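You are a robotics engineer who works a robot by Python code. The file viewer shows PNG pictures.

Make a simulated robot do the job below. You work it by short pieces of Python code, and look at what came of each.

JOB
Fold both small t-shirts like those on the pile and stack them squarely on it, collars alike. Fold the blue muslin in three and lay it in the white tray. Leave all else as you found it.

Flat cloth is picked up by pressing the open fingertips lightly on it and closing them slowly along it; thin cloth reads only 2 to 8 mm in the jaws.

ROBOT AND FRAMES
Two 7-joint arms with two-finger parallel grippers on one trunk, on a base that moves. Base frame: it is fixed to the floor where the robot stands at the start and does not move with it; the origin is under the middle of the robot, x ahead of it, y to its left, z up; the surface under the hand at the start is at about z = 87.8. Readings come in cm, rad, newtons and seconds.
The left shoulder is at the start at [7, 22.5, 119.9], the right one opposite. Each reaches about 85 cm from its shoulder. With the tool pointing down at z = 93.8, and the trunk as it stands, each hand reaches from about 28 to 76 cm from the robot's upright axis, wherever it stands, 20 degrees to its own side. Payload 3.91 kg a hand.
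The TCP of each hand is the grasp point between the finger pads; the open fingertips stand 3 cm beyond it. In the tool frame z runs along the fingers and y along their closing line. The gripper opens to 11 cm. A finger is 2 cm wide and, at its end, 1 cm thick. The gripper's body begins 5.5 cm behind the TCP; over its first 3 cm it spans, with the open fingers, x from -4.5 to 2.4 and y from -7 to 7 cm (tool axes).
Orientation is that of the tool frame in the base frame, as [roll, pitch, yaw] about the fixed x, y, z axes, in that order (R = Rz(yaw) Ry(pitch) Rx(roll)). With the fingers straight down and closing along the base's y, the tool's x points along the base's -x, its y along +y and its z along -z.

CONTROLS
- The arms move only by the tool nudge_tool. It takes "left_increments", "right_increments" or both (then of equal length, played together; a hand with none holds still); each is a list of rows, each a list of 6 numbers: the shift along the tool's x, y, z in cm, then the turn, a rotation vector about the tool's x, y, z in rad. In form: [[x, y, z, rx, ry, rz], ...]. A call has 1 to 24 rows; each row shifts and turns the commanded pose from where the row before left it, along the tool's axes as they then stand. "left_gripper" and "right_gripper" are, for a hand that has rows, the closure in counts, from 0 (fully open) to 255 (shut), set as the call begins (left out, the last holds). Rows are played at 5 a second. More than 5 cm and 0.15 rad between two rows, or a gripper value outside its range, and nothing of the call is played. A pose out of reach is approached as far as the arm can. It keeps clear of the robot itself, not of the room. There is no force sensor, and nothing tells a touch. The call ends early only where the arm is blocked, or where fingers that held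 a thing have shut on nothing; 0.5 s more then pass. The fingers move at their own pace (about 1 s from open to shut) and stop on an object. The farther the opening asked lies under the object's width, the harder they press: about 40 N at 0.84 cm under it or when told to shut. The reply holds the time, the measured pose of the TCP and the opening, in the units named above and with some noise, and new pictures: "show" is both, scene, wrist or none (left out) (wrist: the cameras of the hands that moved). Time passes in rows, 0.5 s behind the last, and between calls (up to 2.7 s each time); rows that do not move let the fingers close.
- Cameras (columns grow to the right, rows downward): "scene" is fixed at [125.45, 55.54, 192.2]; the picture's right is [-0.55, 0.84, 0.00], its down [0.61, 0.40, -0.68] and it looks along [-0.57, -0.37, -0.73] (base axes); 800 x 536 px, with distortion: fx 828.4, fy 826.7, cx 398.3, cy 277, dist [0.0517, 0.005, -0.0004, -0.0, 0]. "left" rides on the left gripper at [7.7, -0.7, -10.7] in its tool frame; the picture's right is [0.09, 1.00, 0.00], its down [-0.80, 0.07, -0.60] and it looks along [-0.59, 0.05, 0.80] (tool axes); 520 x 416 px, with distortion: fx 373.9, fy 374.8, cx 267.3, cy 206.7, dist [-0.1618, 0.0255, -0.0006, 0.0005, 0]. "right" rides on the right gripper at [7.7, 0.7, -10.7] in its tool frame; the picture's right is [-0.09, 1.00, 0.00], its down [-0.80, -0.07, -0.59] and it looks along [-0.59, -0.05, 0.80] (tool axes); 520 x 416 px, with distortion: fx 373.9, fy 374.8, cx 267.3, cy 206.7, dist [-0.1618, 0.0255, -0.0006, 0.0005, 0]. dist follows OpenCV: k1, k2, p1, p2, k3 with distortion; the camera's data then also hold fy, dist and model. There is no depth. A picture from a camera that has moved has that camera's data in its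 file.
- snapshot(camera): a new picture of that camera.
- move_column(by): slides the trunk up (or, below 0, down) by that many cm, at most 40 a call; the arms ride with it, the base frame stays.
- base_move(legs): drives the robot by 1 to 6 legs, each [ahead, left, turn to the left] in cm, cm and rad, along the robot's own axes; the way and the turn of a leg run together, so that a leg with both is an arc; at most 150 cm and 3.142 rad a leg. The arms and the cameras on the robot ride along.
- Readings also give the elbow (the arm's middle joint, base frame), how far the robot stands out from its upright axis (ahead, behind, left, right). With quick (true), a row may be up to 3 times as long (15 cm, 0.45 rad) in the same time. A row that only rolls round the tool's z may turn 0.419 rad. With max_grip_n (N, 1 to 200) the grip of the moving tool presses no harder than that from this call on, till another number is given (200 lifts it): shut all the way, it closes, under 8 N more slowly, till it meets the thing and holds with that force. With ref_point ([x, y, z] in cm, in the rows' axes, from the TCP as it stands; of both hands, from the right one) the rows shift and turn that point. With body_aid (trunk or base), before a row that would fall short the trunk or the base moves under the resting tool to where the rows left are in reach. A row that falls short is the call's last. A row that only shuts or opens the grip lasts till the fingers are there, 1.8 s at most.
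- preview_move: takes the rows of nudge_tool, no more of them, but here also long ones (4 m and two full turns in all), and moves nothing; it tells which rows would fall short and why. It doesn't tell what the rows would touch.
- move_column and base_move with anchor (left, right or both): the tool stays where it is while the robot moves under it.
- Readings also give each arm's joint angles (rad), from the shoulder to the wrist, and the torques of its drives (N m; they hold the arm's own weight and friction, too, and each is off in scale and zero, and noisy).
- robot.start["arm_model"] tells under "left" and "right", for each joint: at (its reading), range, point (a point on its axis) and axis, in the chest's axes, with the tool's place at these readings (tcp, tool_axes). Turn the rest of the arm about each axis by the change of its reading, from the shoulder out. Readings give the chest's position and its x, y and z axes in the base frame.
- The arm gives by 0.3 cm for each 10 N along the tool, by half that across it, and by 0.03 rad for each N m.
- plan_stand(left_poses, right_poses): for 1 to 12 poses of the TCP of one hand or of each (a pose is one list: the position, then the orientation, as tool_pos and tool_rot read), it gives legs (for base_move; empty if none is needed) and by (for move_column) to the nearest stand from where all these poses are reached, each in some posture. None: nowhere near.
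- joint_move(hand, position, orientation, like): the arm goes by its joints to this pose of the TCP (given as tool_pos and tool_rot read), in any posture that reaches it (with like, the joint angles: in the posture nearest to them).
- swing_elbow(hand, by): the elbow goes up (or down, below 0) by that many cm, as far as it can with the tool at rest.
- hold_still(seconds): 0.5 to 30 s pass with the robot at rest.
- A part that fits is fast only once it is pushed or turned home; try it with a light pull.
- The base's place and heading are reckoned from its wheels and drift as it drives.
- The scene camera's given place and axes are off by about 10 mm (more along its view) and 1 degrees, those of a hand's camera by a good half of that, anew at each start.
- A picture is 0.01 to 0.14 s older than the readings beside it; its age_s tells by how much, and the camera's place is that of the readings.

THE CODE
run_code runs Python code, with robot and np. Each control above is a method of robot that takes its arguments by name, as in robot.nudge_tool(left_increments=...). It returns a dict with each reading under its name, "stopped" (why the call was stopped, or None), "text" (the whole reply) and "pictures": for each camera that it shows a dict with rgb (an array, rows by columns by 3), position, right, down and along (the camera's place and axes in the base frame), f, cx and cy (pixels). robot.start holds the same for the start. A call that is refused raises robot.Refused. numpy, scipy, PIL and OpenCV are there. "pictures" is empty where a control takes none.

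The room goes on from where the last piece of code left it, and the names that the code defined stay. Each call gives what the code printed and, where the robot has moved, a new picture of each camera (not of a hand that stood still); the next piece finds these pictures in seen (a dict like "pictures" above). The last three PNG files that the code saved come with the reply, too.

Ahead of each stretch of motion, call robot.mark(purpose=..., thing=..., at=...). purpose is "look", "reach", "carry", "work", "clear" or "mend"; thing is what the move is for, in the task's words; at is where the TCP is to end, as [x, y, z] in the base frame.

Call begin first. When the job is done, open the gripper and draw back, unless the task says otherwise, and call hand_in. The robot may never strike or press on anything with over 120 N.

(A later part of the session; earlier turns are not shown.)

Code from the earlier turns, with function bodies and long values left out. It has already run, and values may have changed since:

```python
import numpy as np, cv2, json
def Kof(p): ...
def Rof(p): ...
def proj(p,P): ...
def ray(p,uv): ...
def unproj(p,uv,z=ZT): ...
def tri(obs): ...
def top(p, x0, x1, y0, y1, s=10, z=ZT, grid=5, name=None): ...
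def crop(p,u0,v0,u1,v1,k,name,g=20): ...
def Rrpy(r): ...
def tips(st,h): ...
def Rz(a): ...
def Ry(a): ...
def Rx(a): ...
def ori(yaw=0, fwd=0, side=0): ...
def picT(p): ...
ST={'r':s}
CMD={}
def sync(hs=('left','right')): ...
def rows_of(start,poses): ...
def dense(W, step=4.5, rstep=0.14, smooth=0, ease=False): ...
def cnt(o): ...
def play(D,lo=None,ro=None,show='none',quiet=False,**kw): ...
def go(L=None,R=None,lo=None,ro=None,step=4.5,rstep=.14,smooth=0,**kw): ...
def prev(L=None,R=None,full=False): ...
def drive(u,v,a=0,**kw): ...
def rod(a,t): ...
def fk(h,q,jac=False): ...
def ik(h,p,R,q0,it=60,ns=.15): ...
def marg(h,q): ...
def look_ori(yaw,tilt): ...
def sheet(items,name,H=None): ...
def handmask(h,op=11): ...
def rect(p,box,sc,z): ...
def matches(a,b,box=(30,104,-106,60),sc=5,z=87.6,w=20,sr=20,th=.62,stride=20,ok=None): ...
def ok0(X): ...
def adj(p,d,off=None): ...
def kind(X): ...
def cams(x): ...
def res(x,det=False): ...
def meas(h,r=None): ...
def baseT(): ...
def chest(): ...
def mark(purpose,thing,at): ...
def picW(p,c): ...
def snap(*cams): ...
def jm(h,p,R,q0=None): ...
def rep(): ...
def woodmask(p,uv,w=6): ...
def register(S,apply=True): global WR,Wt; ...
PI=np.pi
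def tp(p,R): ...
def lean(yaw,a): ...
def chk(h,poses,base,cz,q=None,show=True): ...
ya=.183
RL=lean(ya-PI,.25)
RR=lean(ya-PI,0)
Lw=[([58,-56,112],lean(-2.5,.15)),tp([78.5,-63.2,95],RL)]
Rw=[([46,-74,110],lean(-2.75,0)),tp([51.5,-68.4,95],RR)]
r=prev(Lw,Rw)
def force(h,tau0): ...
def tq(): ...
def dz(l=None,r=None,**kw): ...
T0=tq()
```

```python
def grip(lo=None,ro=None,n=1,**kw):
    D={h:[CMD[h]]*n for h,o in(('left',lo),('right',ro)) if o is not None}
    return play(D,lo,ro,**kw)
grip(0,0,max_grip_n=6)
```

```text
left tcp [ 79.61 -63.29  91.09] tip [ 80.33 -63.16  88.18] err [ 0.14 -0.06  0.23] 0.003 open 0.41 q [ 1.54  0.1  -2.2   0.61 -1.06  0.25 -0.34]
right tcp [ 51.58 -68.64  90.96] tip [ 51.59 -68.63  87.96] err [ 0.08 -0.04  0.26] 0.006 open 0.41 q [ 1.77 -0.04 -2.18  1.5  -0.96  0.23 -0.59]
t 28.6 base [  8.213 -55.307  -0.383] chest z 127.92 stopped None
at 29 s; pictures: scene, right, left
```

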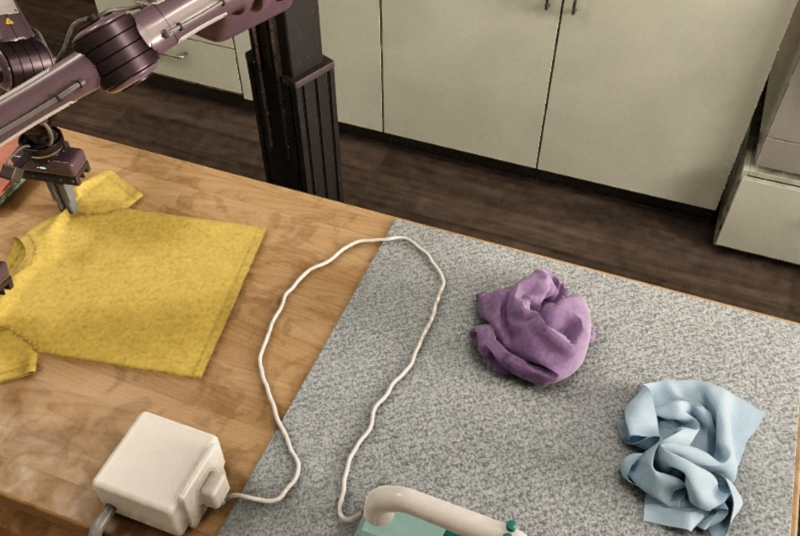

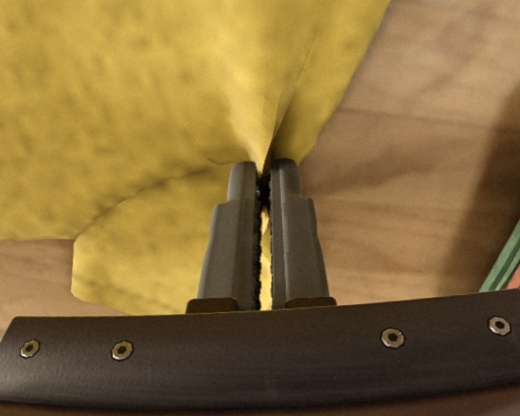

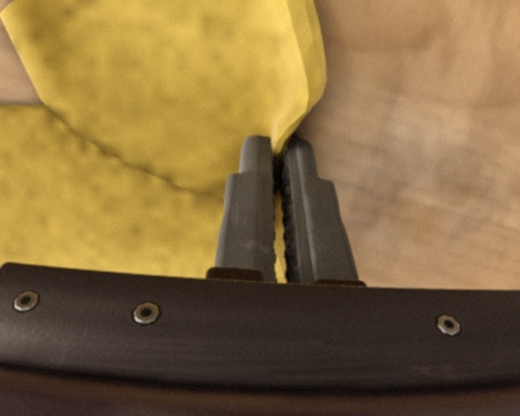

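```python
def tip(h): return CMD[h][0]+3*CMD[h][1][:,2]
def pair(c,ang,w,RLf,RRf,zr=0):
    d=np.array([np.cos(ang),np.sin(ang),0])*w/2; c=np.array(c,float)
    return tp(c+d,RLf),tp(c-d+[0,0,zr],RRf)
d0=tip('left')-tip('right');w0=np.linalg.norm(d0[:2]);a0=np.arctan2(d0[1],d0[0]);print(w0,a0)
K=[([65,-65,92],a0,.25,0),([63,-61,106],a0+.15,.35,.1),([61,-57,120],a0+.55,.5,.3),([62,-54,128],a0+1.05,.65,.55),([70,-53,129],PI/2,.8,.8)]
Lw=[];Rw=[]
for c,a,fl,fr in K:
    y=a-a0+ya-PI
    l,r_=pair(c,a,w0-.3,ori(y,fl),ori(y,fr));Lw.append(l);Rw.append(r_)
K2=[([82,-53,127.5],1.0),([76,-53,121.5],.9),([60,-53,107],.55),([46,-53,95],.2),([38,-53,88.3],0)]
L2=[];R2=[]
for c,f in K2:
    l,r_=pair(c,PI/2,w0-.3,ori(-PI/2,f),ori(-PI/2,f));L2.append(l);R2.append(r_)
r=prev(Lw+L2,Rw+R2)
chk('left',Lw+L2,baseT(),127.9);chk('right',Rw+R2,baseT(),127.9)
if 'every row' in prev(Lw,Rw)['text']:
    mark('work','yellow t-shirt: turn front down',[70,-53,131])
    go(Lw,Rw,lo=0,ro=0,step=[2,3.5,3.5,3.5,3],rstep=.11,smooth=2,max_grip_n=25)
```

```text
29.222251795506793 0.18934204269395843
left hand would fall short: row 4, 5, 9, 10 (row 4: joint 1, 5 at its end (1 is at the shoulder); short by 1.1 cm and 0.035 rad; the last pose is in reach with the trunk moved by 5.0 cm; with body_aid the robot looks for a place from which the rows are in reach)
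left 0.30(j5) 0.26(j5) 0.11(j5) X2(j1) X5(j5) 0.19(j5) 0.09(j5) X5(j5) X5(j4) X3(j4)
right 0.36(j5) 0.40(j5) 0.36(j5) 0.35(j5) 0.42(j5) 0.25(j2) 0.40(j2) 0.42(j5) 0.41(j5) 0.39(j5)
left hand would fall short: row 4, 5 (row 4: joint 1, 5 at its end (1 is at the shoulder); short by 1.1 cm and 0.035 rad; another posture of the arm reaches the last pose; with body_aid the robot looks for a place from which the rows are in reach)
at 29 s; pictures: scene
```

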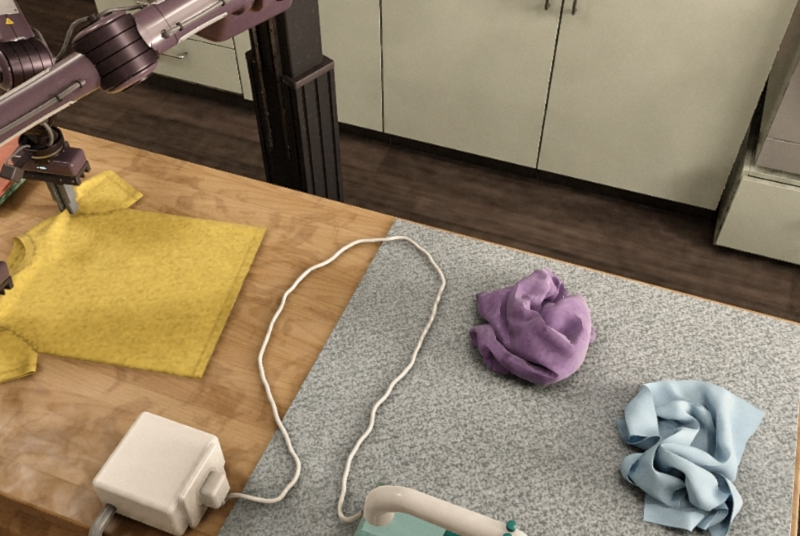

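```python
K=[([65,-65.5,92],a0,.25,0),([63.5,-64.5,106],a0+.1,.35,.1),([62.5,-64.5,120],a0+.35,.5,.3),([62,-65,130],.8,.6,.5)]
Lw=[];Rw=[]
for c,a,fl,fr in K:
    y=a-a0+ya-PI
    l,r_=pair(c,a,w0-.3,ori(y,fl),ori(y,fr));Lw.append(l);Rw.append(r_)
if 'every row' in prev(Lw,Rw)['text']:
    mark('work','yellow t-shirt: turn front down',[62,-65,132])
    go(Lw,Rw,lo=0,ro=0,step=[2,3.5,3.5,3],rstep=.11,smooth=2,max_grip_n=25)
```

```text
every row is in reach
left tcp [ 70.24 -54.52 132.64] tip [ 71.93 -54.51 130.16] err [-0.14  0.11  0.16] 0.004 open 0.37 q [ 2.65  0.53 -2.22  1.62 -1.37  0.3   0.51]
right tcp [ 50.25 -75.31 132.71] tip [ 51.69 -75.32 130.08] err [-0.24  0.06  0.08] 0.004 open 0.34 q [ 2.64  0.45 -1.87  1.85 -1.19  0.53 -1.24]
t 33.4 base [  8.211 -55.317  -0.383] chest z 127.82 stopped None
at 34 s; pictures: scene, right, left
```

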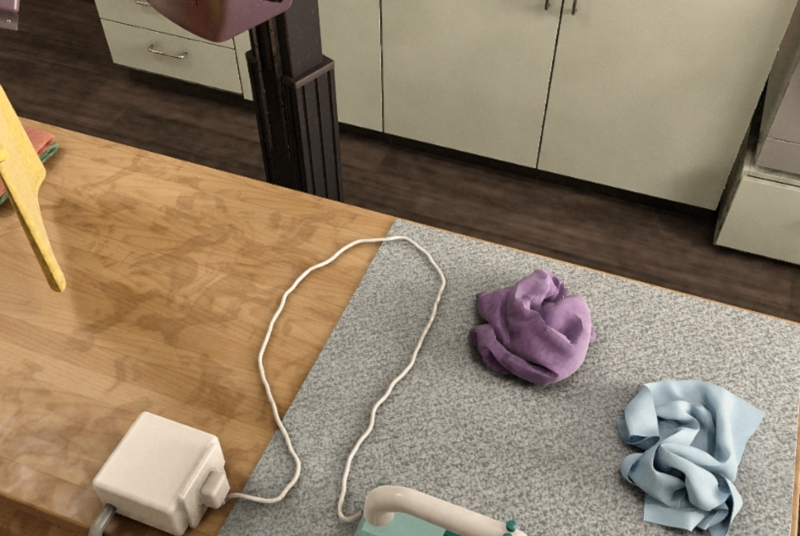

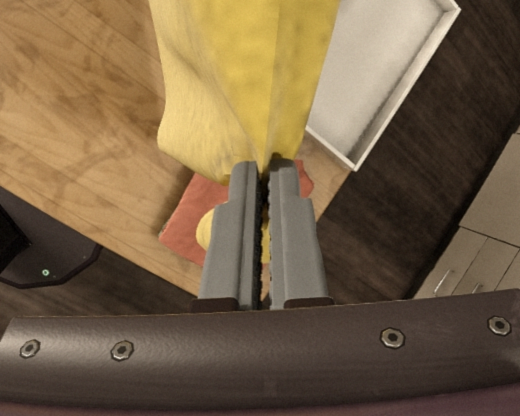

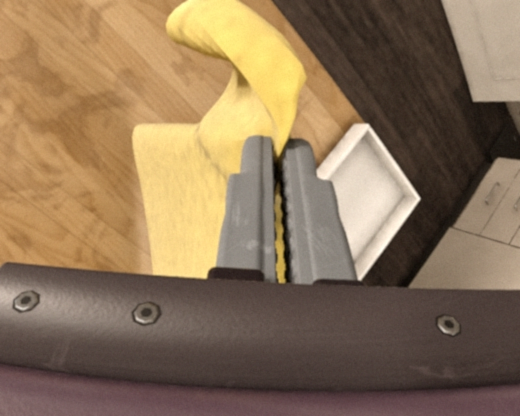

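```python
drive(8.2,-54,0)
d=tip('left')-tip('right');print((tip('left')+tip('right'))/2,np.arctan2(d[1],d[0]))
l,r_=pair([80,-52,128.5],PI/2,w0-.3,ori(-PI/2,.95),ori(-PI/2,.95))
if 'every row' in prev([l],[r_])['text']:
    mark('work','yellow t-shirt: lay front down',[78,-52,130])
    go([l],[r_],step=3,rstep=.09)
    S7=snap()
```

```text
left tcp [ 65.47 -30.14 132.63] tip [ 67.04 -29.49 130.15] err [0. 0. 0.] 0.0 open 0.37 q [ 2.65  0.53 -2.22  1.62 -1.37  0.3   0.51]
right tcp [ 54.77 -56.93 132.69] tip [ 56.11 -56.38 130.06] err [0. 0. 0.] 0.0 open 0.34 q [ 2.64  0.45 -1.87  1.85 -1.19  0.53 -1.24]
t 36.3 base [  8.335 -54.361   0.005] chest z 127.82 stopped None
[ 61.57615449 -42.93559393 130.10785646] 1.1850339775257428
every row is in reach
left tcp [ 77.77 -37.45 130.1 ] tip [ 80.21 -37.43 128.35] err [ 0.21  0.09 -0.15] 0.006 open 0.34 q [ 2.37  0.52 -2.13  1.52 -0.94 -0.11  1.01]
right tcp [ 77.84 -66.3  130.11] tip [ 80.29 -66.3  128.37] err [ 0.28  0.17 -0.14] 0.006 open 0.34 q [ 2.4   0.4  -2.18  1.5  -0.91 -0.08 -2.03]
t 39.8 base [  8.337 -54.351   0.005] chest z 127.76 stopped None
at 41 s; pictures: scene, right, left
```

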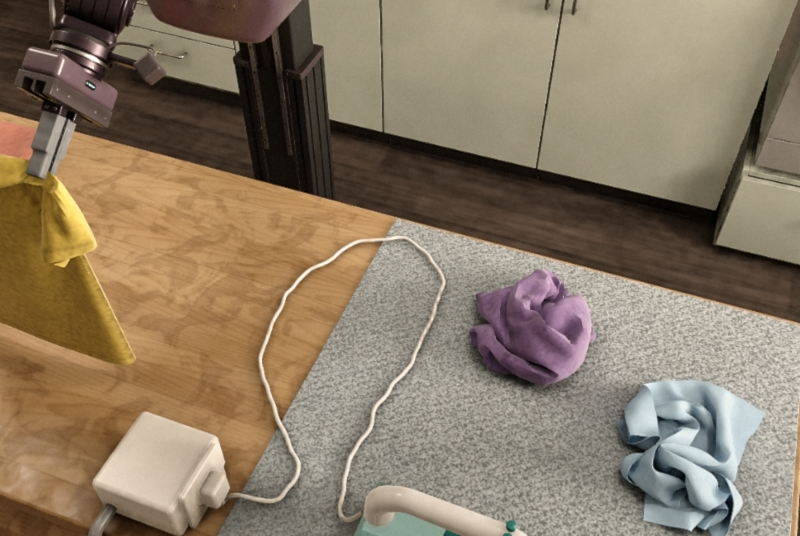

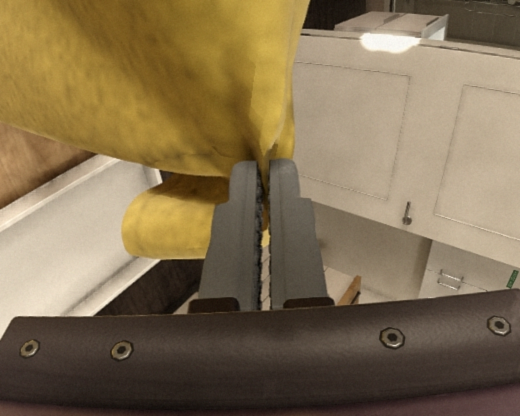

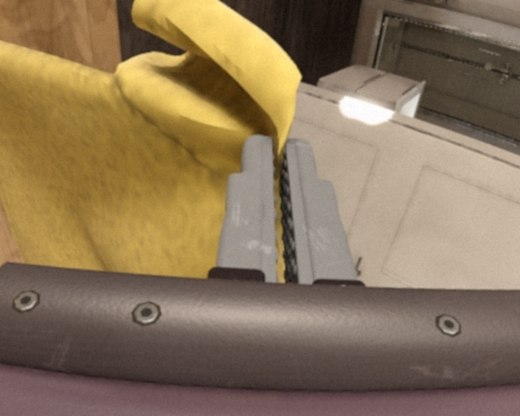

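```python
K2=[([76,-52,122.5],.9),([62,-52,108.5],.65),([49,-52,96.5],.35),([43,-52,91.5],.15),([40,-52,89.3],.1)]
L2=[];R2=[]
for c,f in K2:
    l,r_=pair(c,PI/2,w0-.3,ori(-PI/2,f),ori(-PI/2,f));L2.append(l);R2.append(r_)
if 'every row' in prev(L2,R2)['text']:
    mark('work','yellow t-shirt: lay front down',[40,-52,92.3])
    go(L2,R2,step=[2.5,3,3,2,1.5],rstep=.1,smooth=1)
    S8=snap();top(S8['scene'],25,90,-85,-15,s=14,z=88.1,name='a.png')
```

```text
every row is in reach
left tcp [ 39.85 -37.4   92.19] tip [ 40.15 -37.4   89.21] err [ 0.15  0.13 -0.1 ] 0.003 open 0.34 q [ 1.77  0.77 -2.2   2.35 -1.11 -0.33  1.48]
right tcp [ 39.93 -66.34  92.22] tip [ 40.24 -66.34  89.24] err [ 0.23  0.12 -0.07] 0.005 open 0.34 q [ 1.83  0.54 -2.23  2.32 -1.03 -0.28 -1.49]
t 47.4 base [  8.337 -54.351   0.005] chest z 127.81 stopped None
at 47 s; pictures: scene, right, left, a.png
```

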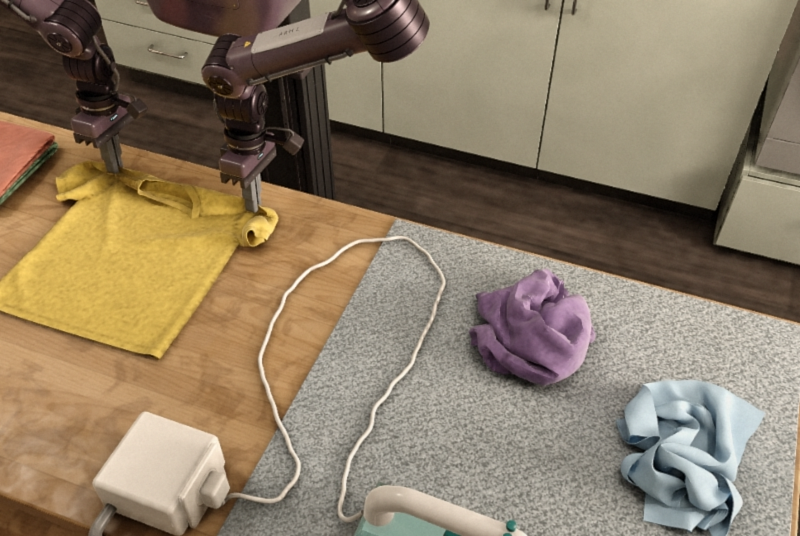

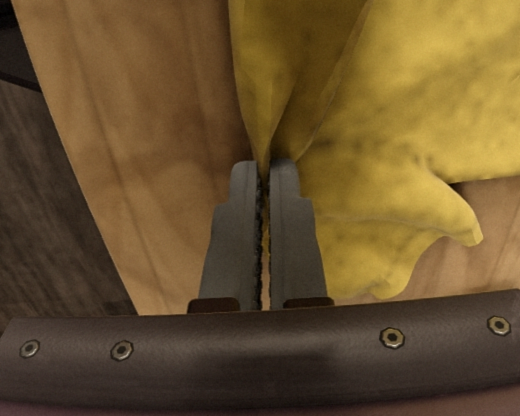

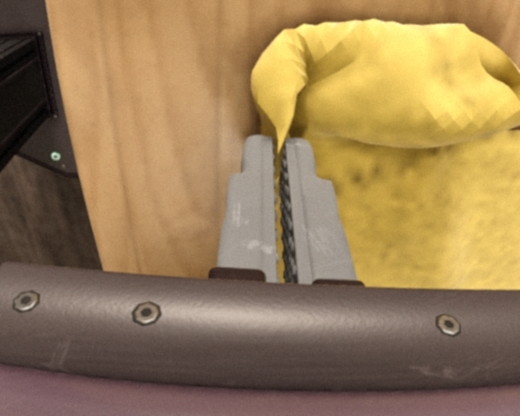

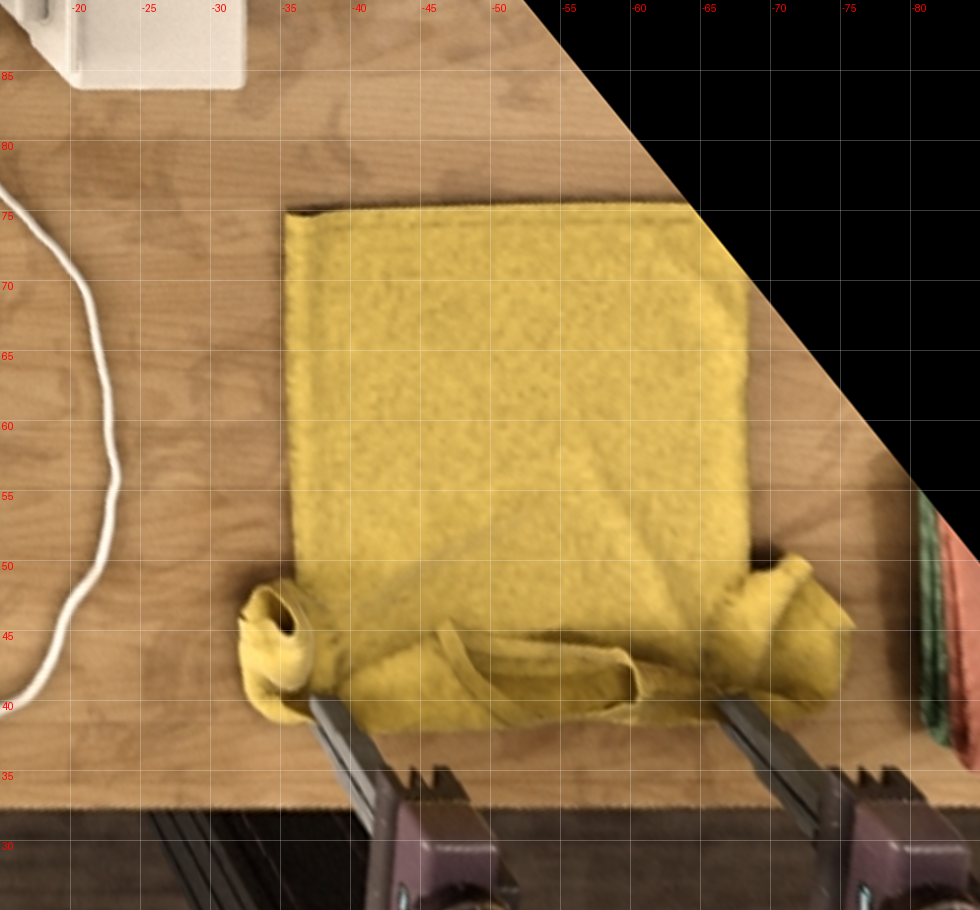

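```python
mark('clear','yellow t-shirt',[40,-37,106])
grip(3,3)
S9=snap('scene')
go([tp([38,-37.5,90],CMD['left'][1]),tp([38,-37.5,96],ori(-PI/2,0)),tp([42,-38,106],ori(-2.1,0))],[tp([38,-66.5,90],CMD['right'][1]),tp([38,-66.5,96],ori(-PI/2,0)),tp([42,-66,106],ori(-2.1,0))],step=[1.5,3,4],smooth=1)
S10=snap();top(S10['scene'],25,90,-85,-15,s=14,z=88.1,name='a.png');crop(S9['scene'],0,130,320,380,4,'b.png')
```

```text
left tcp [ 39.86 -37.38  92.23] tip [ 40.16 -37.38  89.25] err [ 0.15  0.15 -0.06] 0.003 open 3.03 q [ 1.77  0.77 -2.2   2.35 -1.11 -0.33  1.48]
right tcp [ 39.94 -66.36  92.23] tip [ 40.24 -66.36  89.25] err [ 0.24  0.1  -0.06] 0.003 open 3.03 q [ 1.83  0.54 -2.23  2.32 -1.04 -0.28 -1.49]
t 48.4 base [  8.337 -54.351   0.005] chest z 127.81 stopped None
left tcp [ 42.09 -37.8  108.9 ] tip [ 42.08 -37.81 105.9 ] err [ 0.09  0.2  -0.1 ] 0.004 open 3.03 q [ 2.31  0.8  -2.06  2.38 -1.25  0.4   0.99]
right tcp [ 42.13 -65.91 109.01] tip [ 42.13 -65.9  106.01] err [0.13 0.09 0.01] 0.003 open 3.03 q [ 2.26  0.66 -1.97  2.34 -1.23  0.41 -0.97]
t 50.6 base [  8.337 -54.351   0.005] chest z 127.87 stopped None
at 51 s; pictures: scene, right, left, a.png, b.png
```

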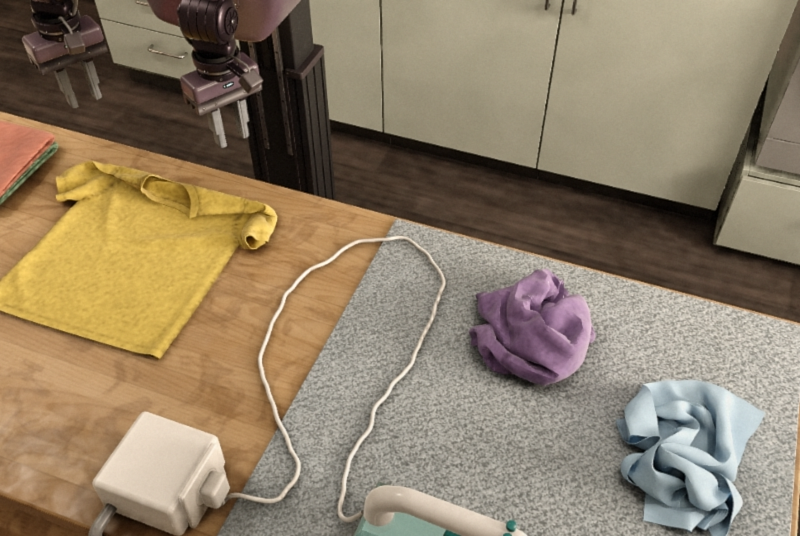

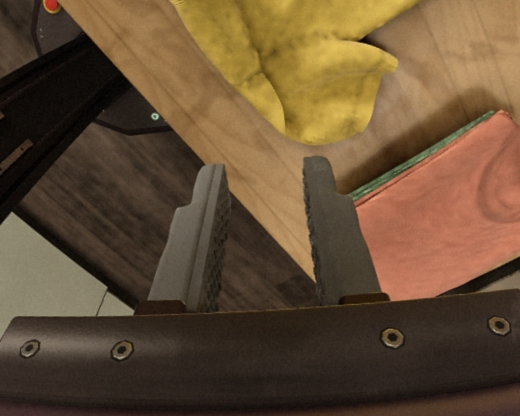

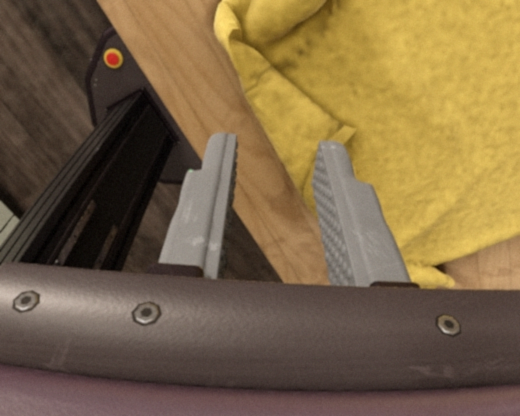

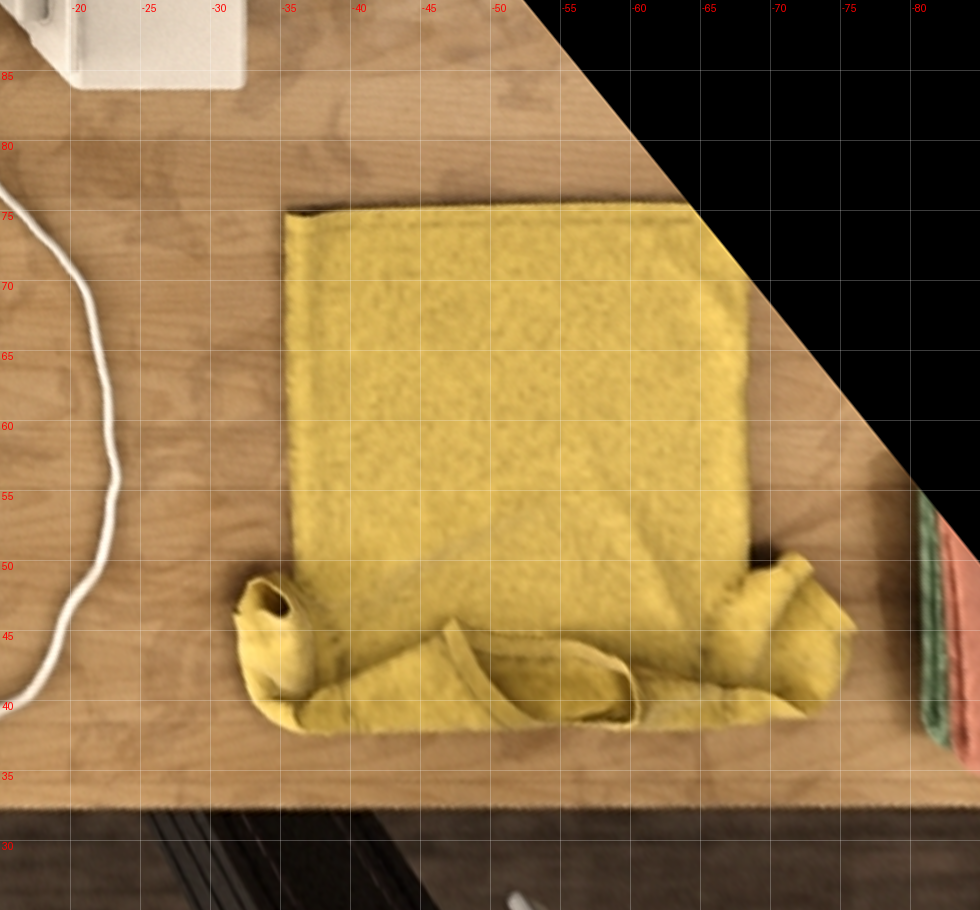

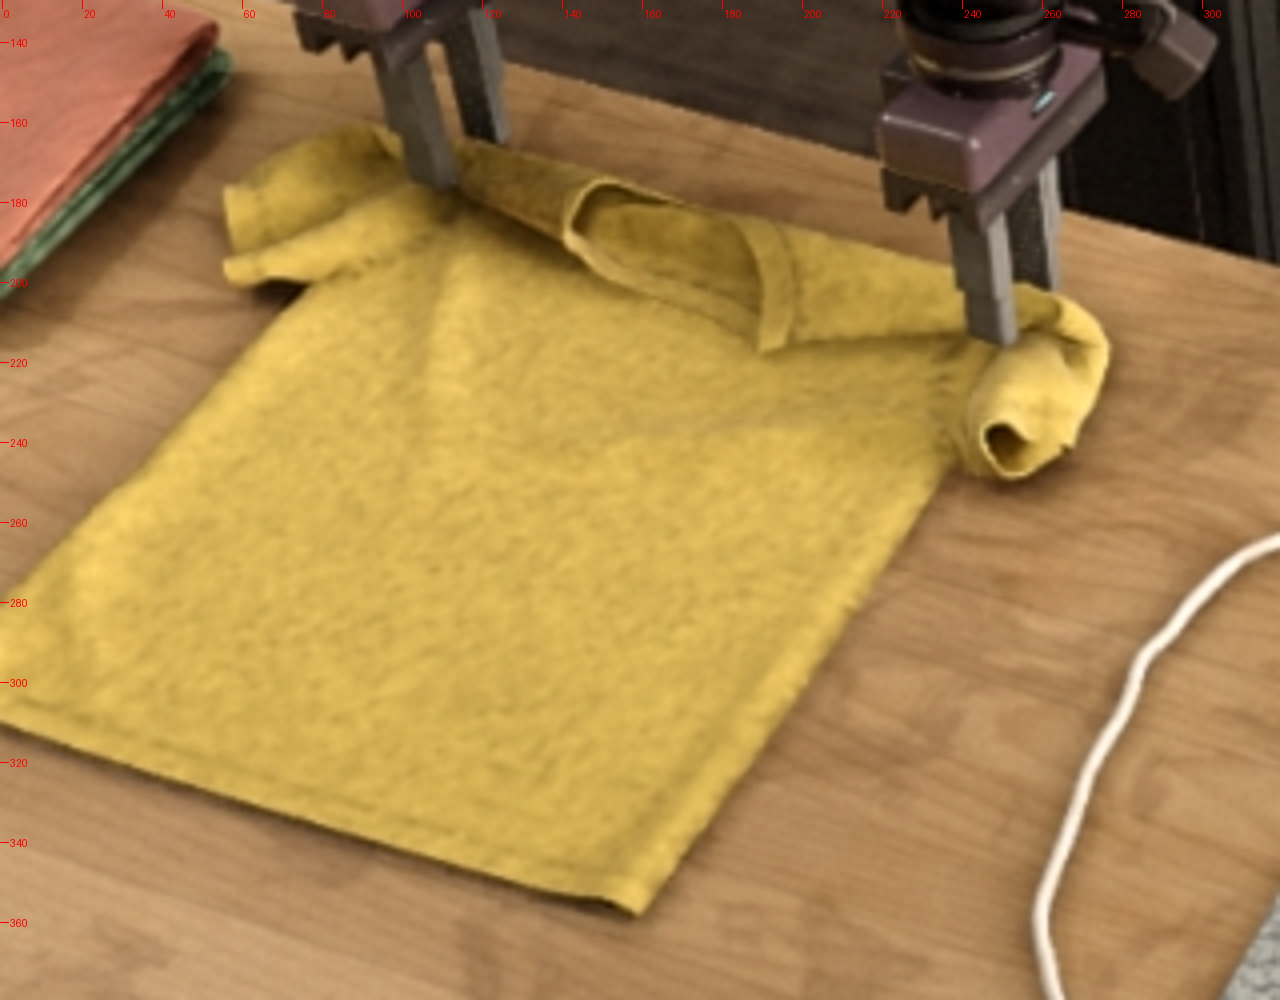

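```python
RS=lean(-PI,-.25);RH=lean(-PI,0)
Lw=[tp([46,-46,99],lean(-2.7,-.1)),tp([48.5,-53.2,92],RS),tp([48.5,-53.2,88.7],RS)]
Rw=[tp([62,-64,101],lean(-2.7,0)),tp([69,-56,92],RH),tp([69,-56,88.6],RH)]
prev(Lw+[tp([30,-53.2,88.7],RS)],Rw+[Rw[-1]])
mark('mend','yellow t-shirt collar',[48.5,-53,91.6])
go(Lw,Rw,lo=11,ro=11,step=[4,4,1.5],smooth=1)
go(R=[tp([69,-56,87.7],RH)],step=.5)
```

```text
every row is in reach
left tcp [ 49.42 -53.08  91.53] tip [ 48.67 -53.1   88.62] err [ 0.18  0.12 -0.08] 0.007 open 10.98 q [ 1.81  0.07 -2.23  1.59 -0.93  0.47 -0.06]
right tcp [ 69.22 -55.83  91.62] tip [ 69.22 -55.82  88.62] err [0.22 0.17 0.02] 0.003 open 11.02 q [ 1.59 -0.14 -2.21  0.71 -1.13  0.48 -0.62]
t 54.0 base [  8.337 -54.351   0.005] chest z 127.89 stopped None
left tcp [ 49.39 -53.06  91.55] tip [ 48.65 -53.08  88.64] err [ 0.15  0.14 -0.06] 0.007 open 10.98 q [ 1.81  0.07 -2.23  1.58 -0.93  0.48 -0.06]
right tcp [ 69.26 -55.84  90.98] tip [ 69.26 -55.85  87.98] err [0.26 0.16 0.28] 0.003 open 11.02 q [ 1.57 -0.15 -2.22  0.69 -1.12  0.48 -0.62]
t 54.8 base [  8.337 -54.351   0.005] chest z 127.9 stopped None
at 55 s; pictures: scene, right, left
```

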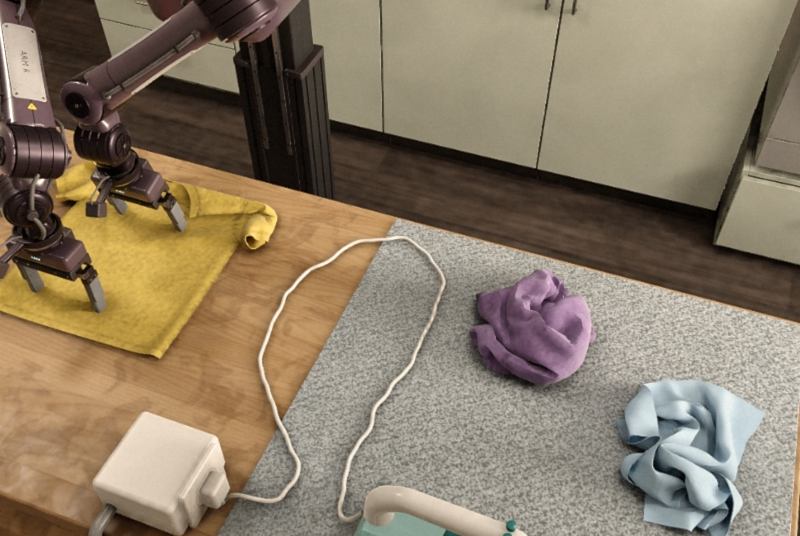

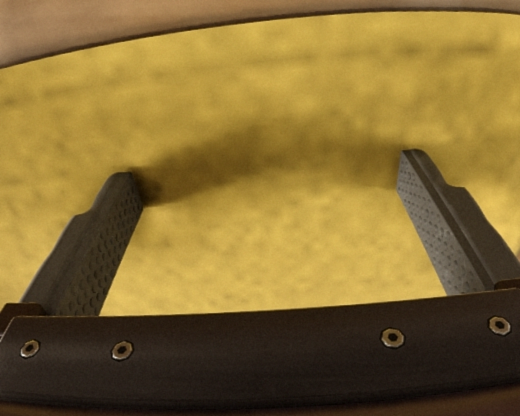

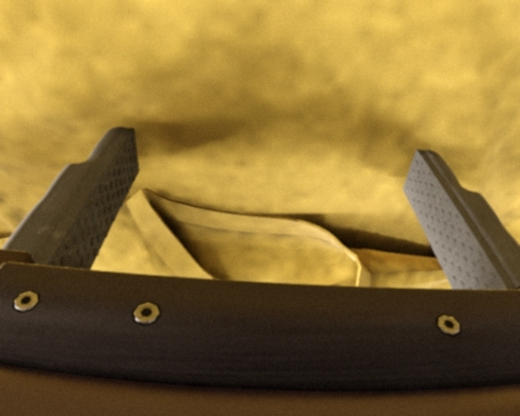

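```python
mark('mend','yellow t-shirt collar',[31,-53,91.5])
go([tp([46,-53.2,88.6],RS),tp([31,-53.2,88.6],RS),tp([30,-52,93],RS)],step=[1.5,1.5,3])
S11=snap();top(S11['scene'],25,90,-85,-15,s=14,z=88.1,name='a.png')
```

```text
left tcp [ 30.85 -51.9   95.8 ] tip [ 30.11 -51.92  92.89] err [ 0.11  0.1  -0.11] 0.007 open 10.98 q [ 1.86  0.18 -2.04  2.24 -0.96  0.2   0.43]
right tcp [ 69.26 -55.84  90.98] tip [ 69.26 -55.85  87.98] err [0.26 0.16 0.28] 0.003 open 11.02 q [ 1.58 -0.15 -2.22  0.69 -1.12  0.48 -0.62]
t 58.8 base [  8.337 -54.351   0.005] chest z 127.74 stopped None
at 59 s; pictures: scene, left, a.png
```

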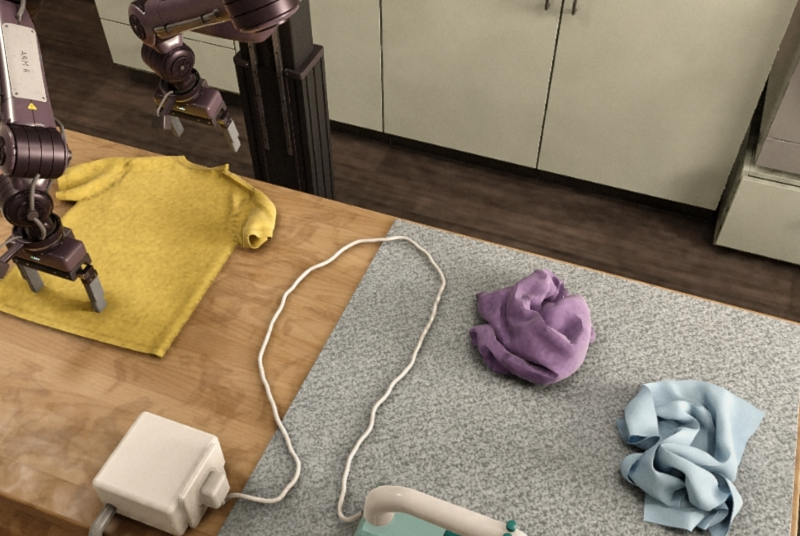

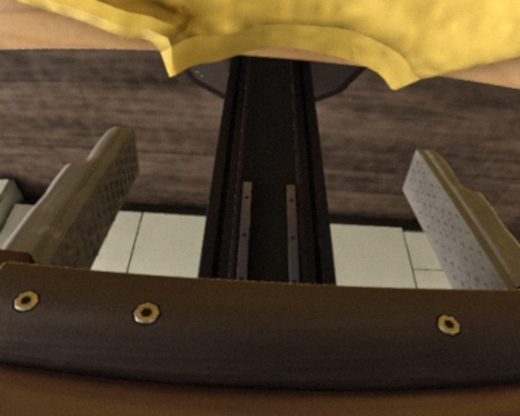

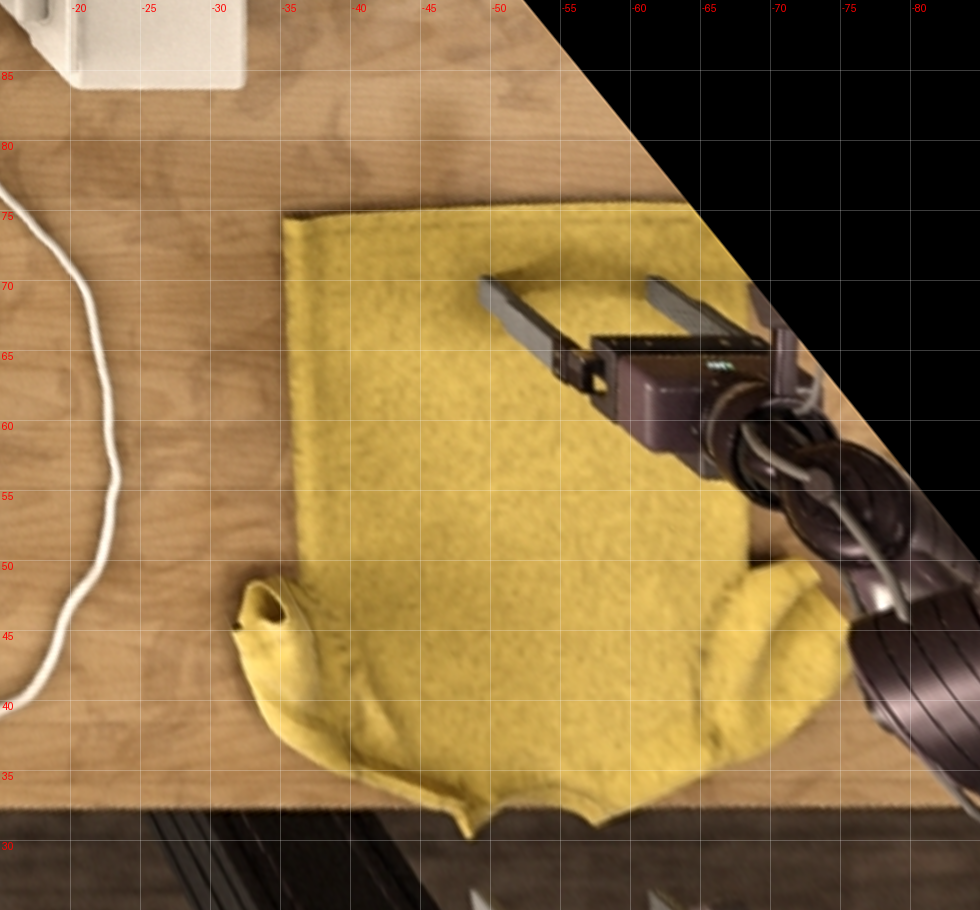

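```python
mark('mend','yellow t-shirt left sleeve',[44,-34,102])
go([tp([36,-44,98],lean(-PI,-.1)),tp([44,-34,99],lean(-PI,.1))],lo=5,smooth=1)
S12=snap();crop(S12['left'],60,0,460,300,3,'a.png');crop(S12['scene'],190,150,310,270,9,'b.png',10)
```

```text
left tcp [ 43.82 -33.9  101.84] tip [ 44.11 -33.9   98.85] err [ 0.12  0.1  -0.15] 0.004 open 6.53 q [ 2.16  0.92 -2.2   2.38 -1.21  0.04 -0.19]
right tcp [ 69.28 -55.8   90.98] tip [ 69.29 -55.8   87.98] err [0.28 0.2  0.28] 0.004 open 11.02 q [ 1.57 -0.15 -2.22  0.69 -1.12  0.48 -0.62]
t 60.7 base [  8.337 -54.351   0.005] chest z 127.88 stopped None
at 61 s; pictures: scene, left, a.png, b.png
```

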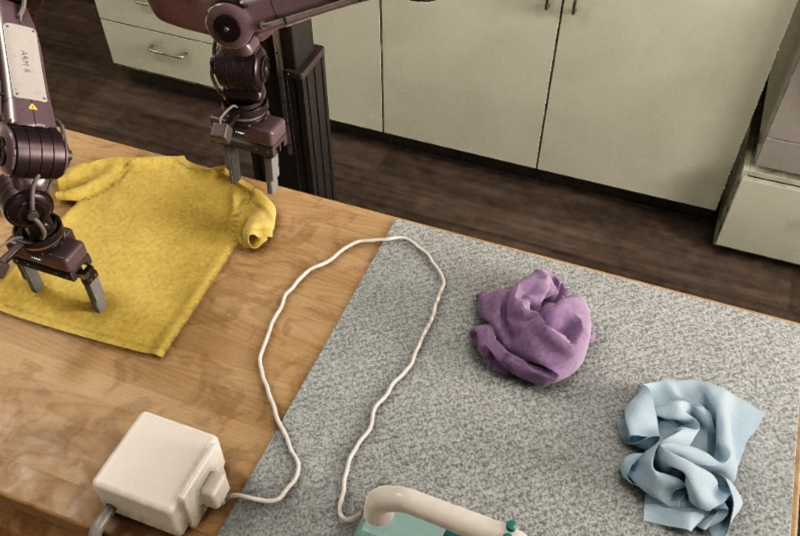

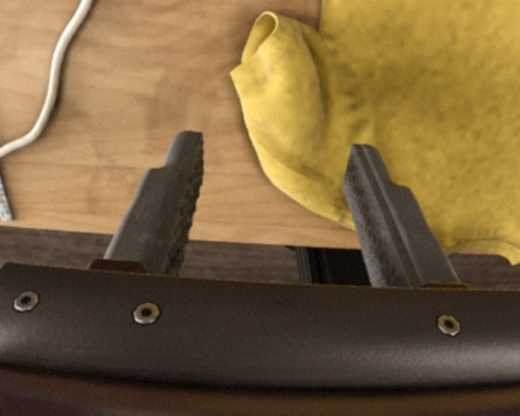

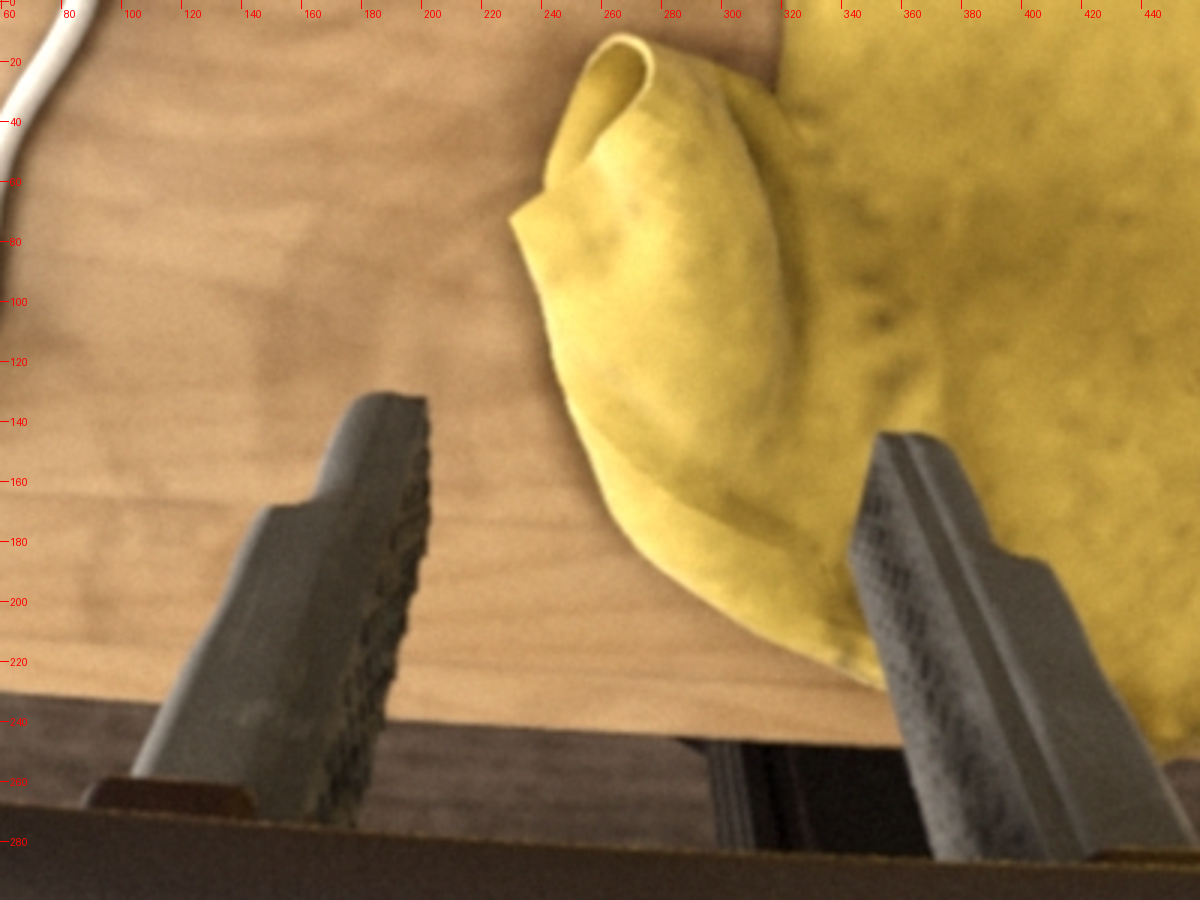

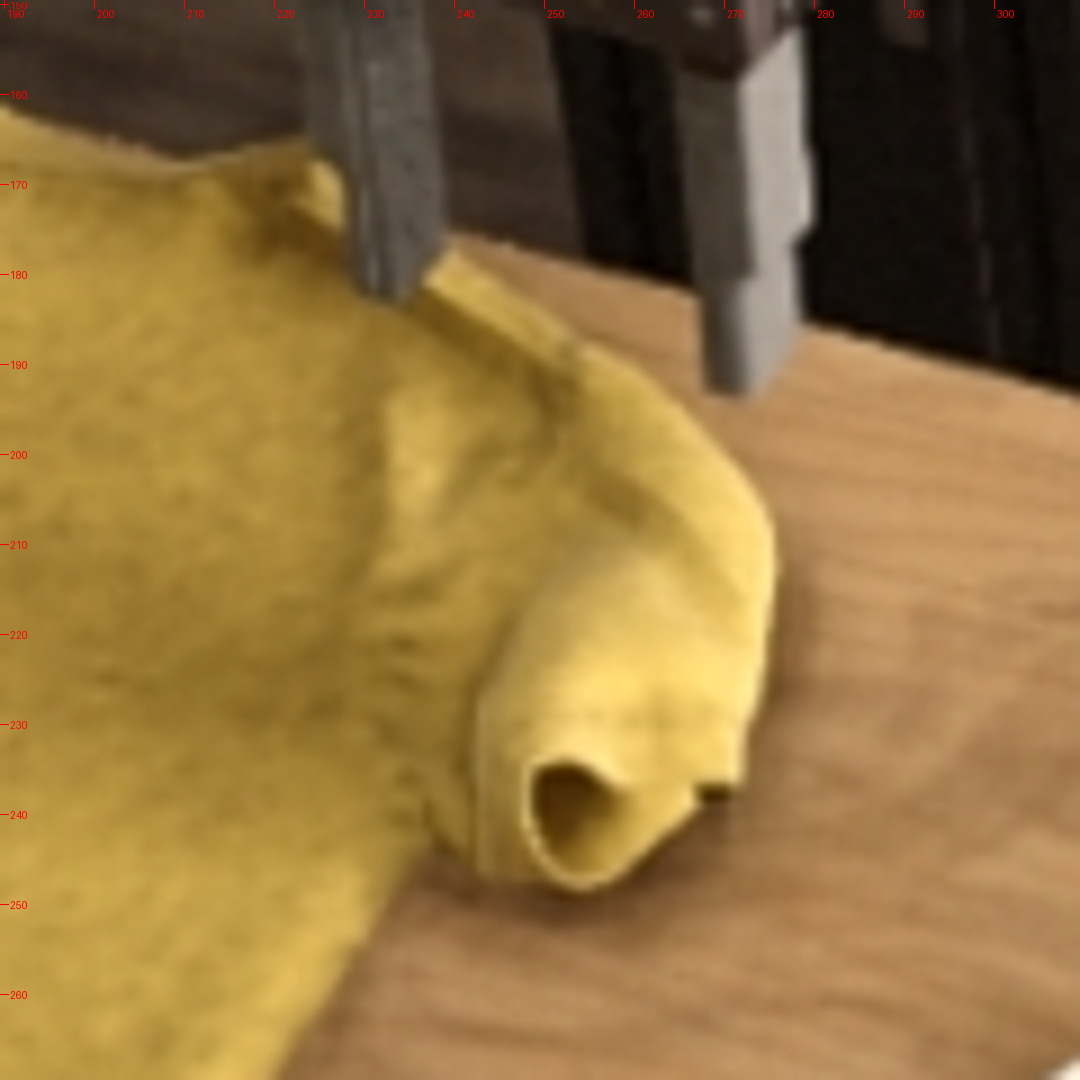

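```python
print(tri([(S12['left'],(229.5,72)),(S12['scene'],(272,237))]))
RS=lean(-PI,0)
Lw=[tp([45,-41,93],RS),tp([45,-41,88.5],RS),tp([44.5,-37,88.3],RS),tp([42,-26,88.25],RS),tp([42,-26,93],RS),tp([43,-30,99],RS)]
if 'every row' in prev(Lw)['text']:
    mark('mend','yellow t-shirt left sleeve',[42,-26,91.3])
    go(Lw,lo=0.8,step=[3,2,1.5,1.3,2.5,4],max_grip_n=200)
    S13=snap();top(S13['scene'],25,90,-85,-15,s=14,z=88.1,name='a.png')
```

```text
(array([ 45.51394088, -31.08461895,  88.80157185]), [0.04852141564073694, 0.04852141564074309])
every row is in reach
left tcp [ 43.12 -29.83 101.87] tip [ 43.12 -29.83  98.87] err [ 0.12  0.17 -0.13] 0.003 open 0.71 q [ 2.04  1.1  -2.07  2.33 -1.37  0.1  -0.39]
right tcp [ 69.26 -55.79  90.99] tip [ 69.26 -55.8   87.99] err [0.26 0.21 0.29] 0.003 open 11.02 q [ 1.57 -0.15 -2.22  0.69 -1.12  0.48 -0.62]
t 65.7 base [  8.337 -54.351   0.005] chest z 127.83 stopped None
at 66 s; pictures: scene, left, a.png
```

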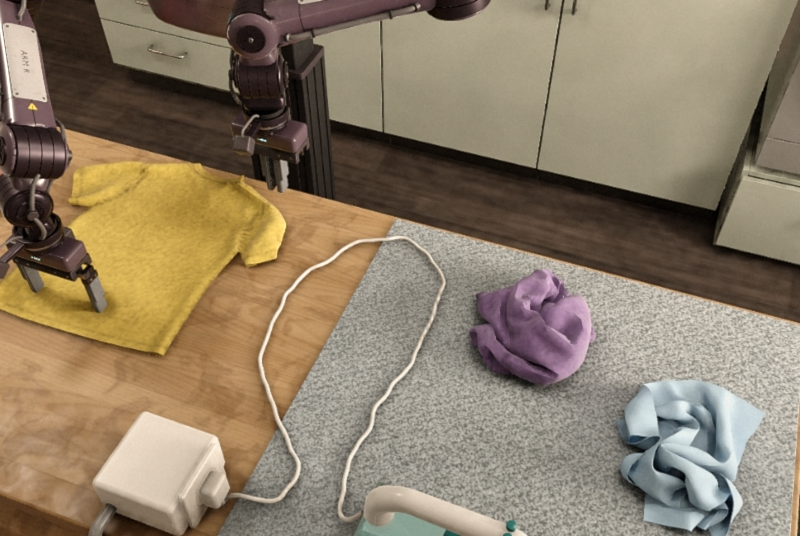

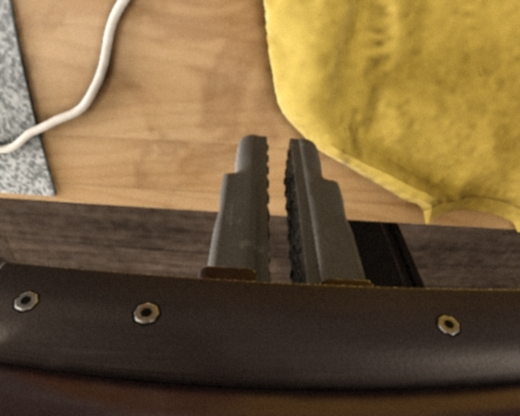

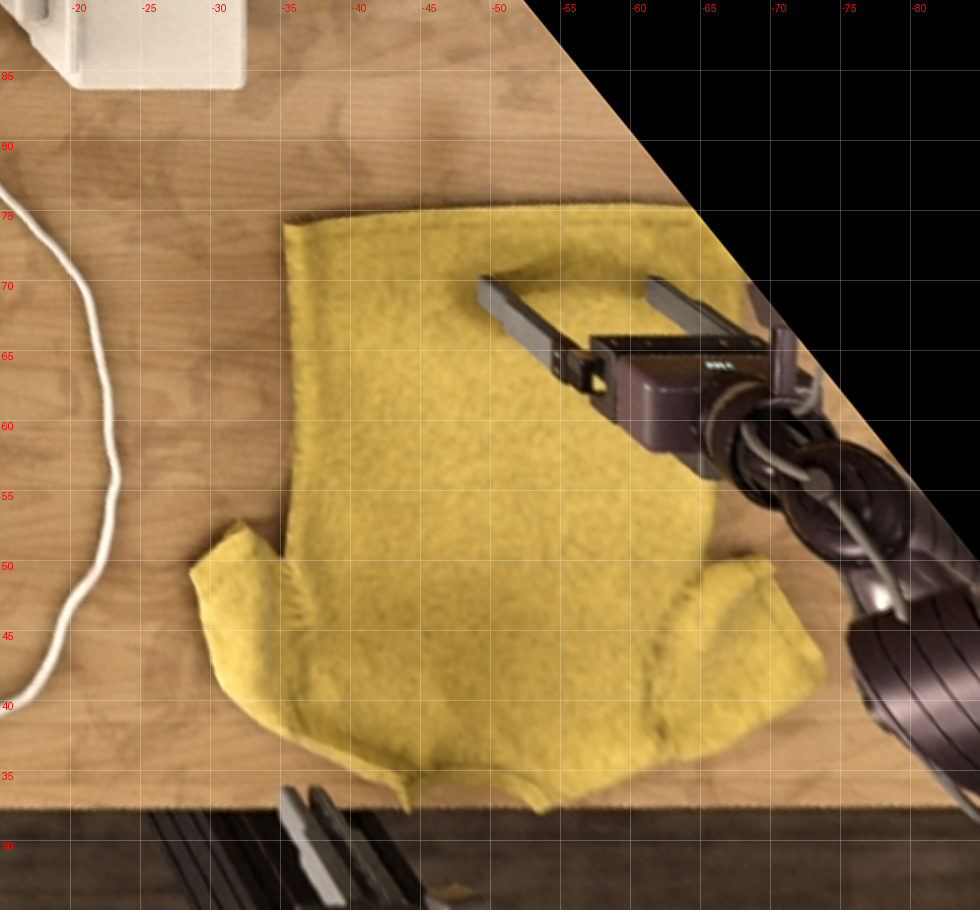

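```python
crop(S13['scene'],200,160,320,280,9,'b.png',10);crop(S13['left'],200,0,520,240,4,'a.png')
```

```text
at 66 s; pictures: b.png, a.png
```

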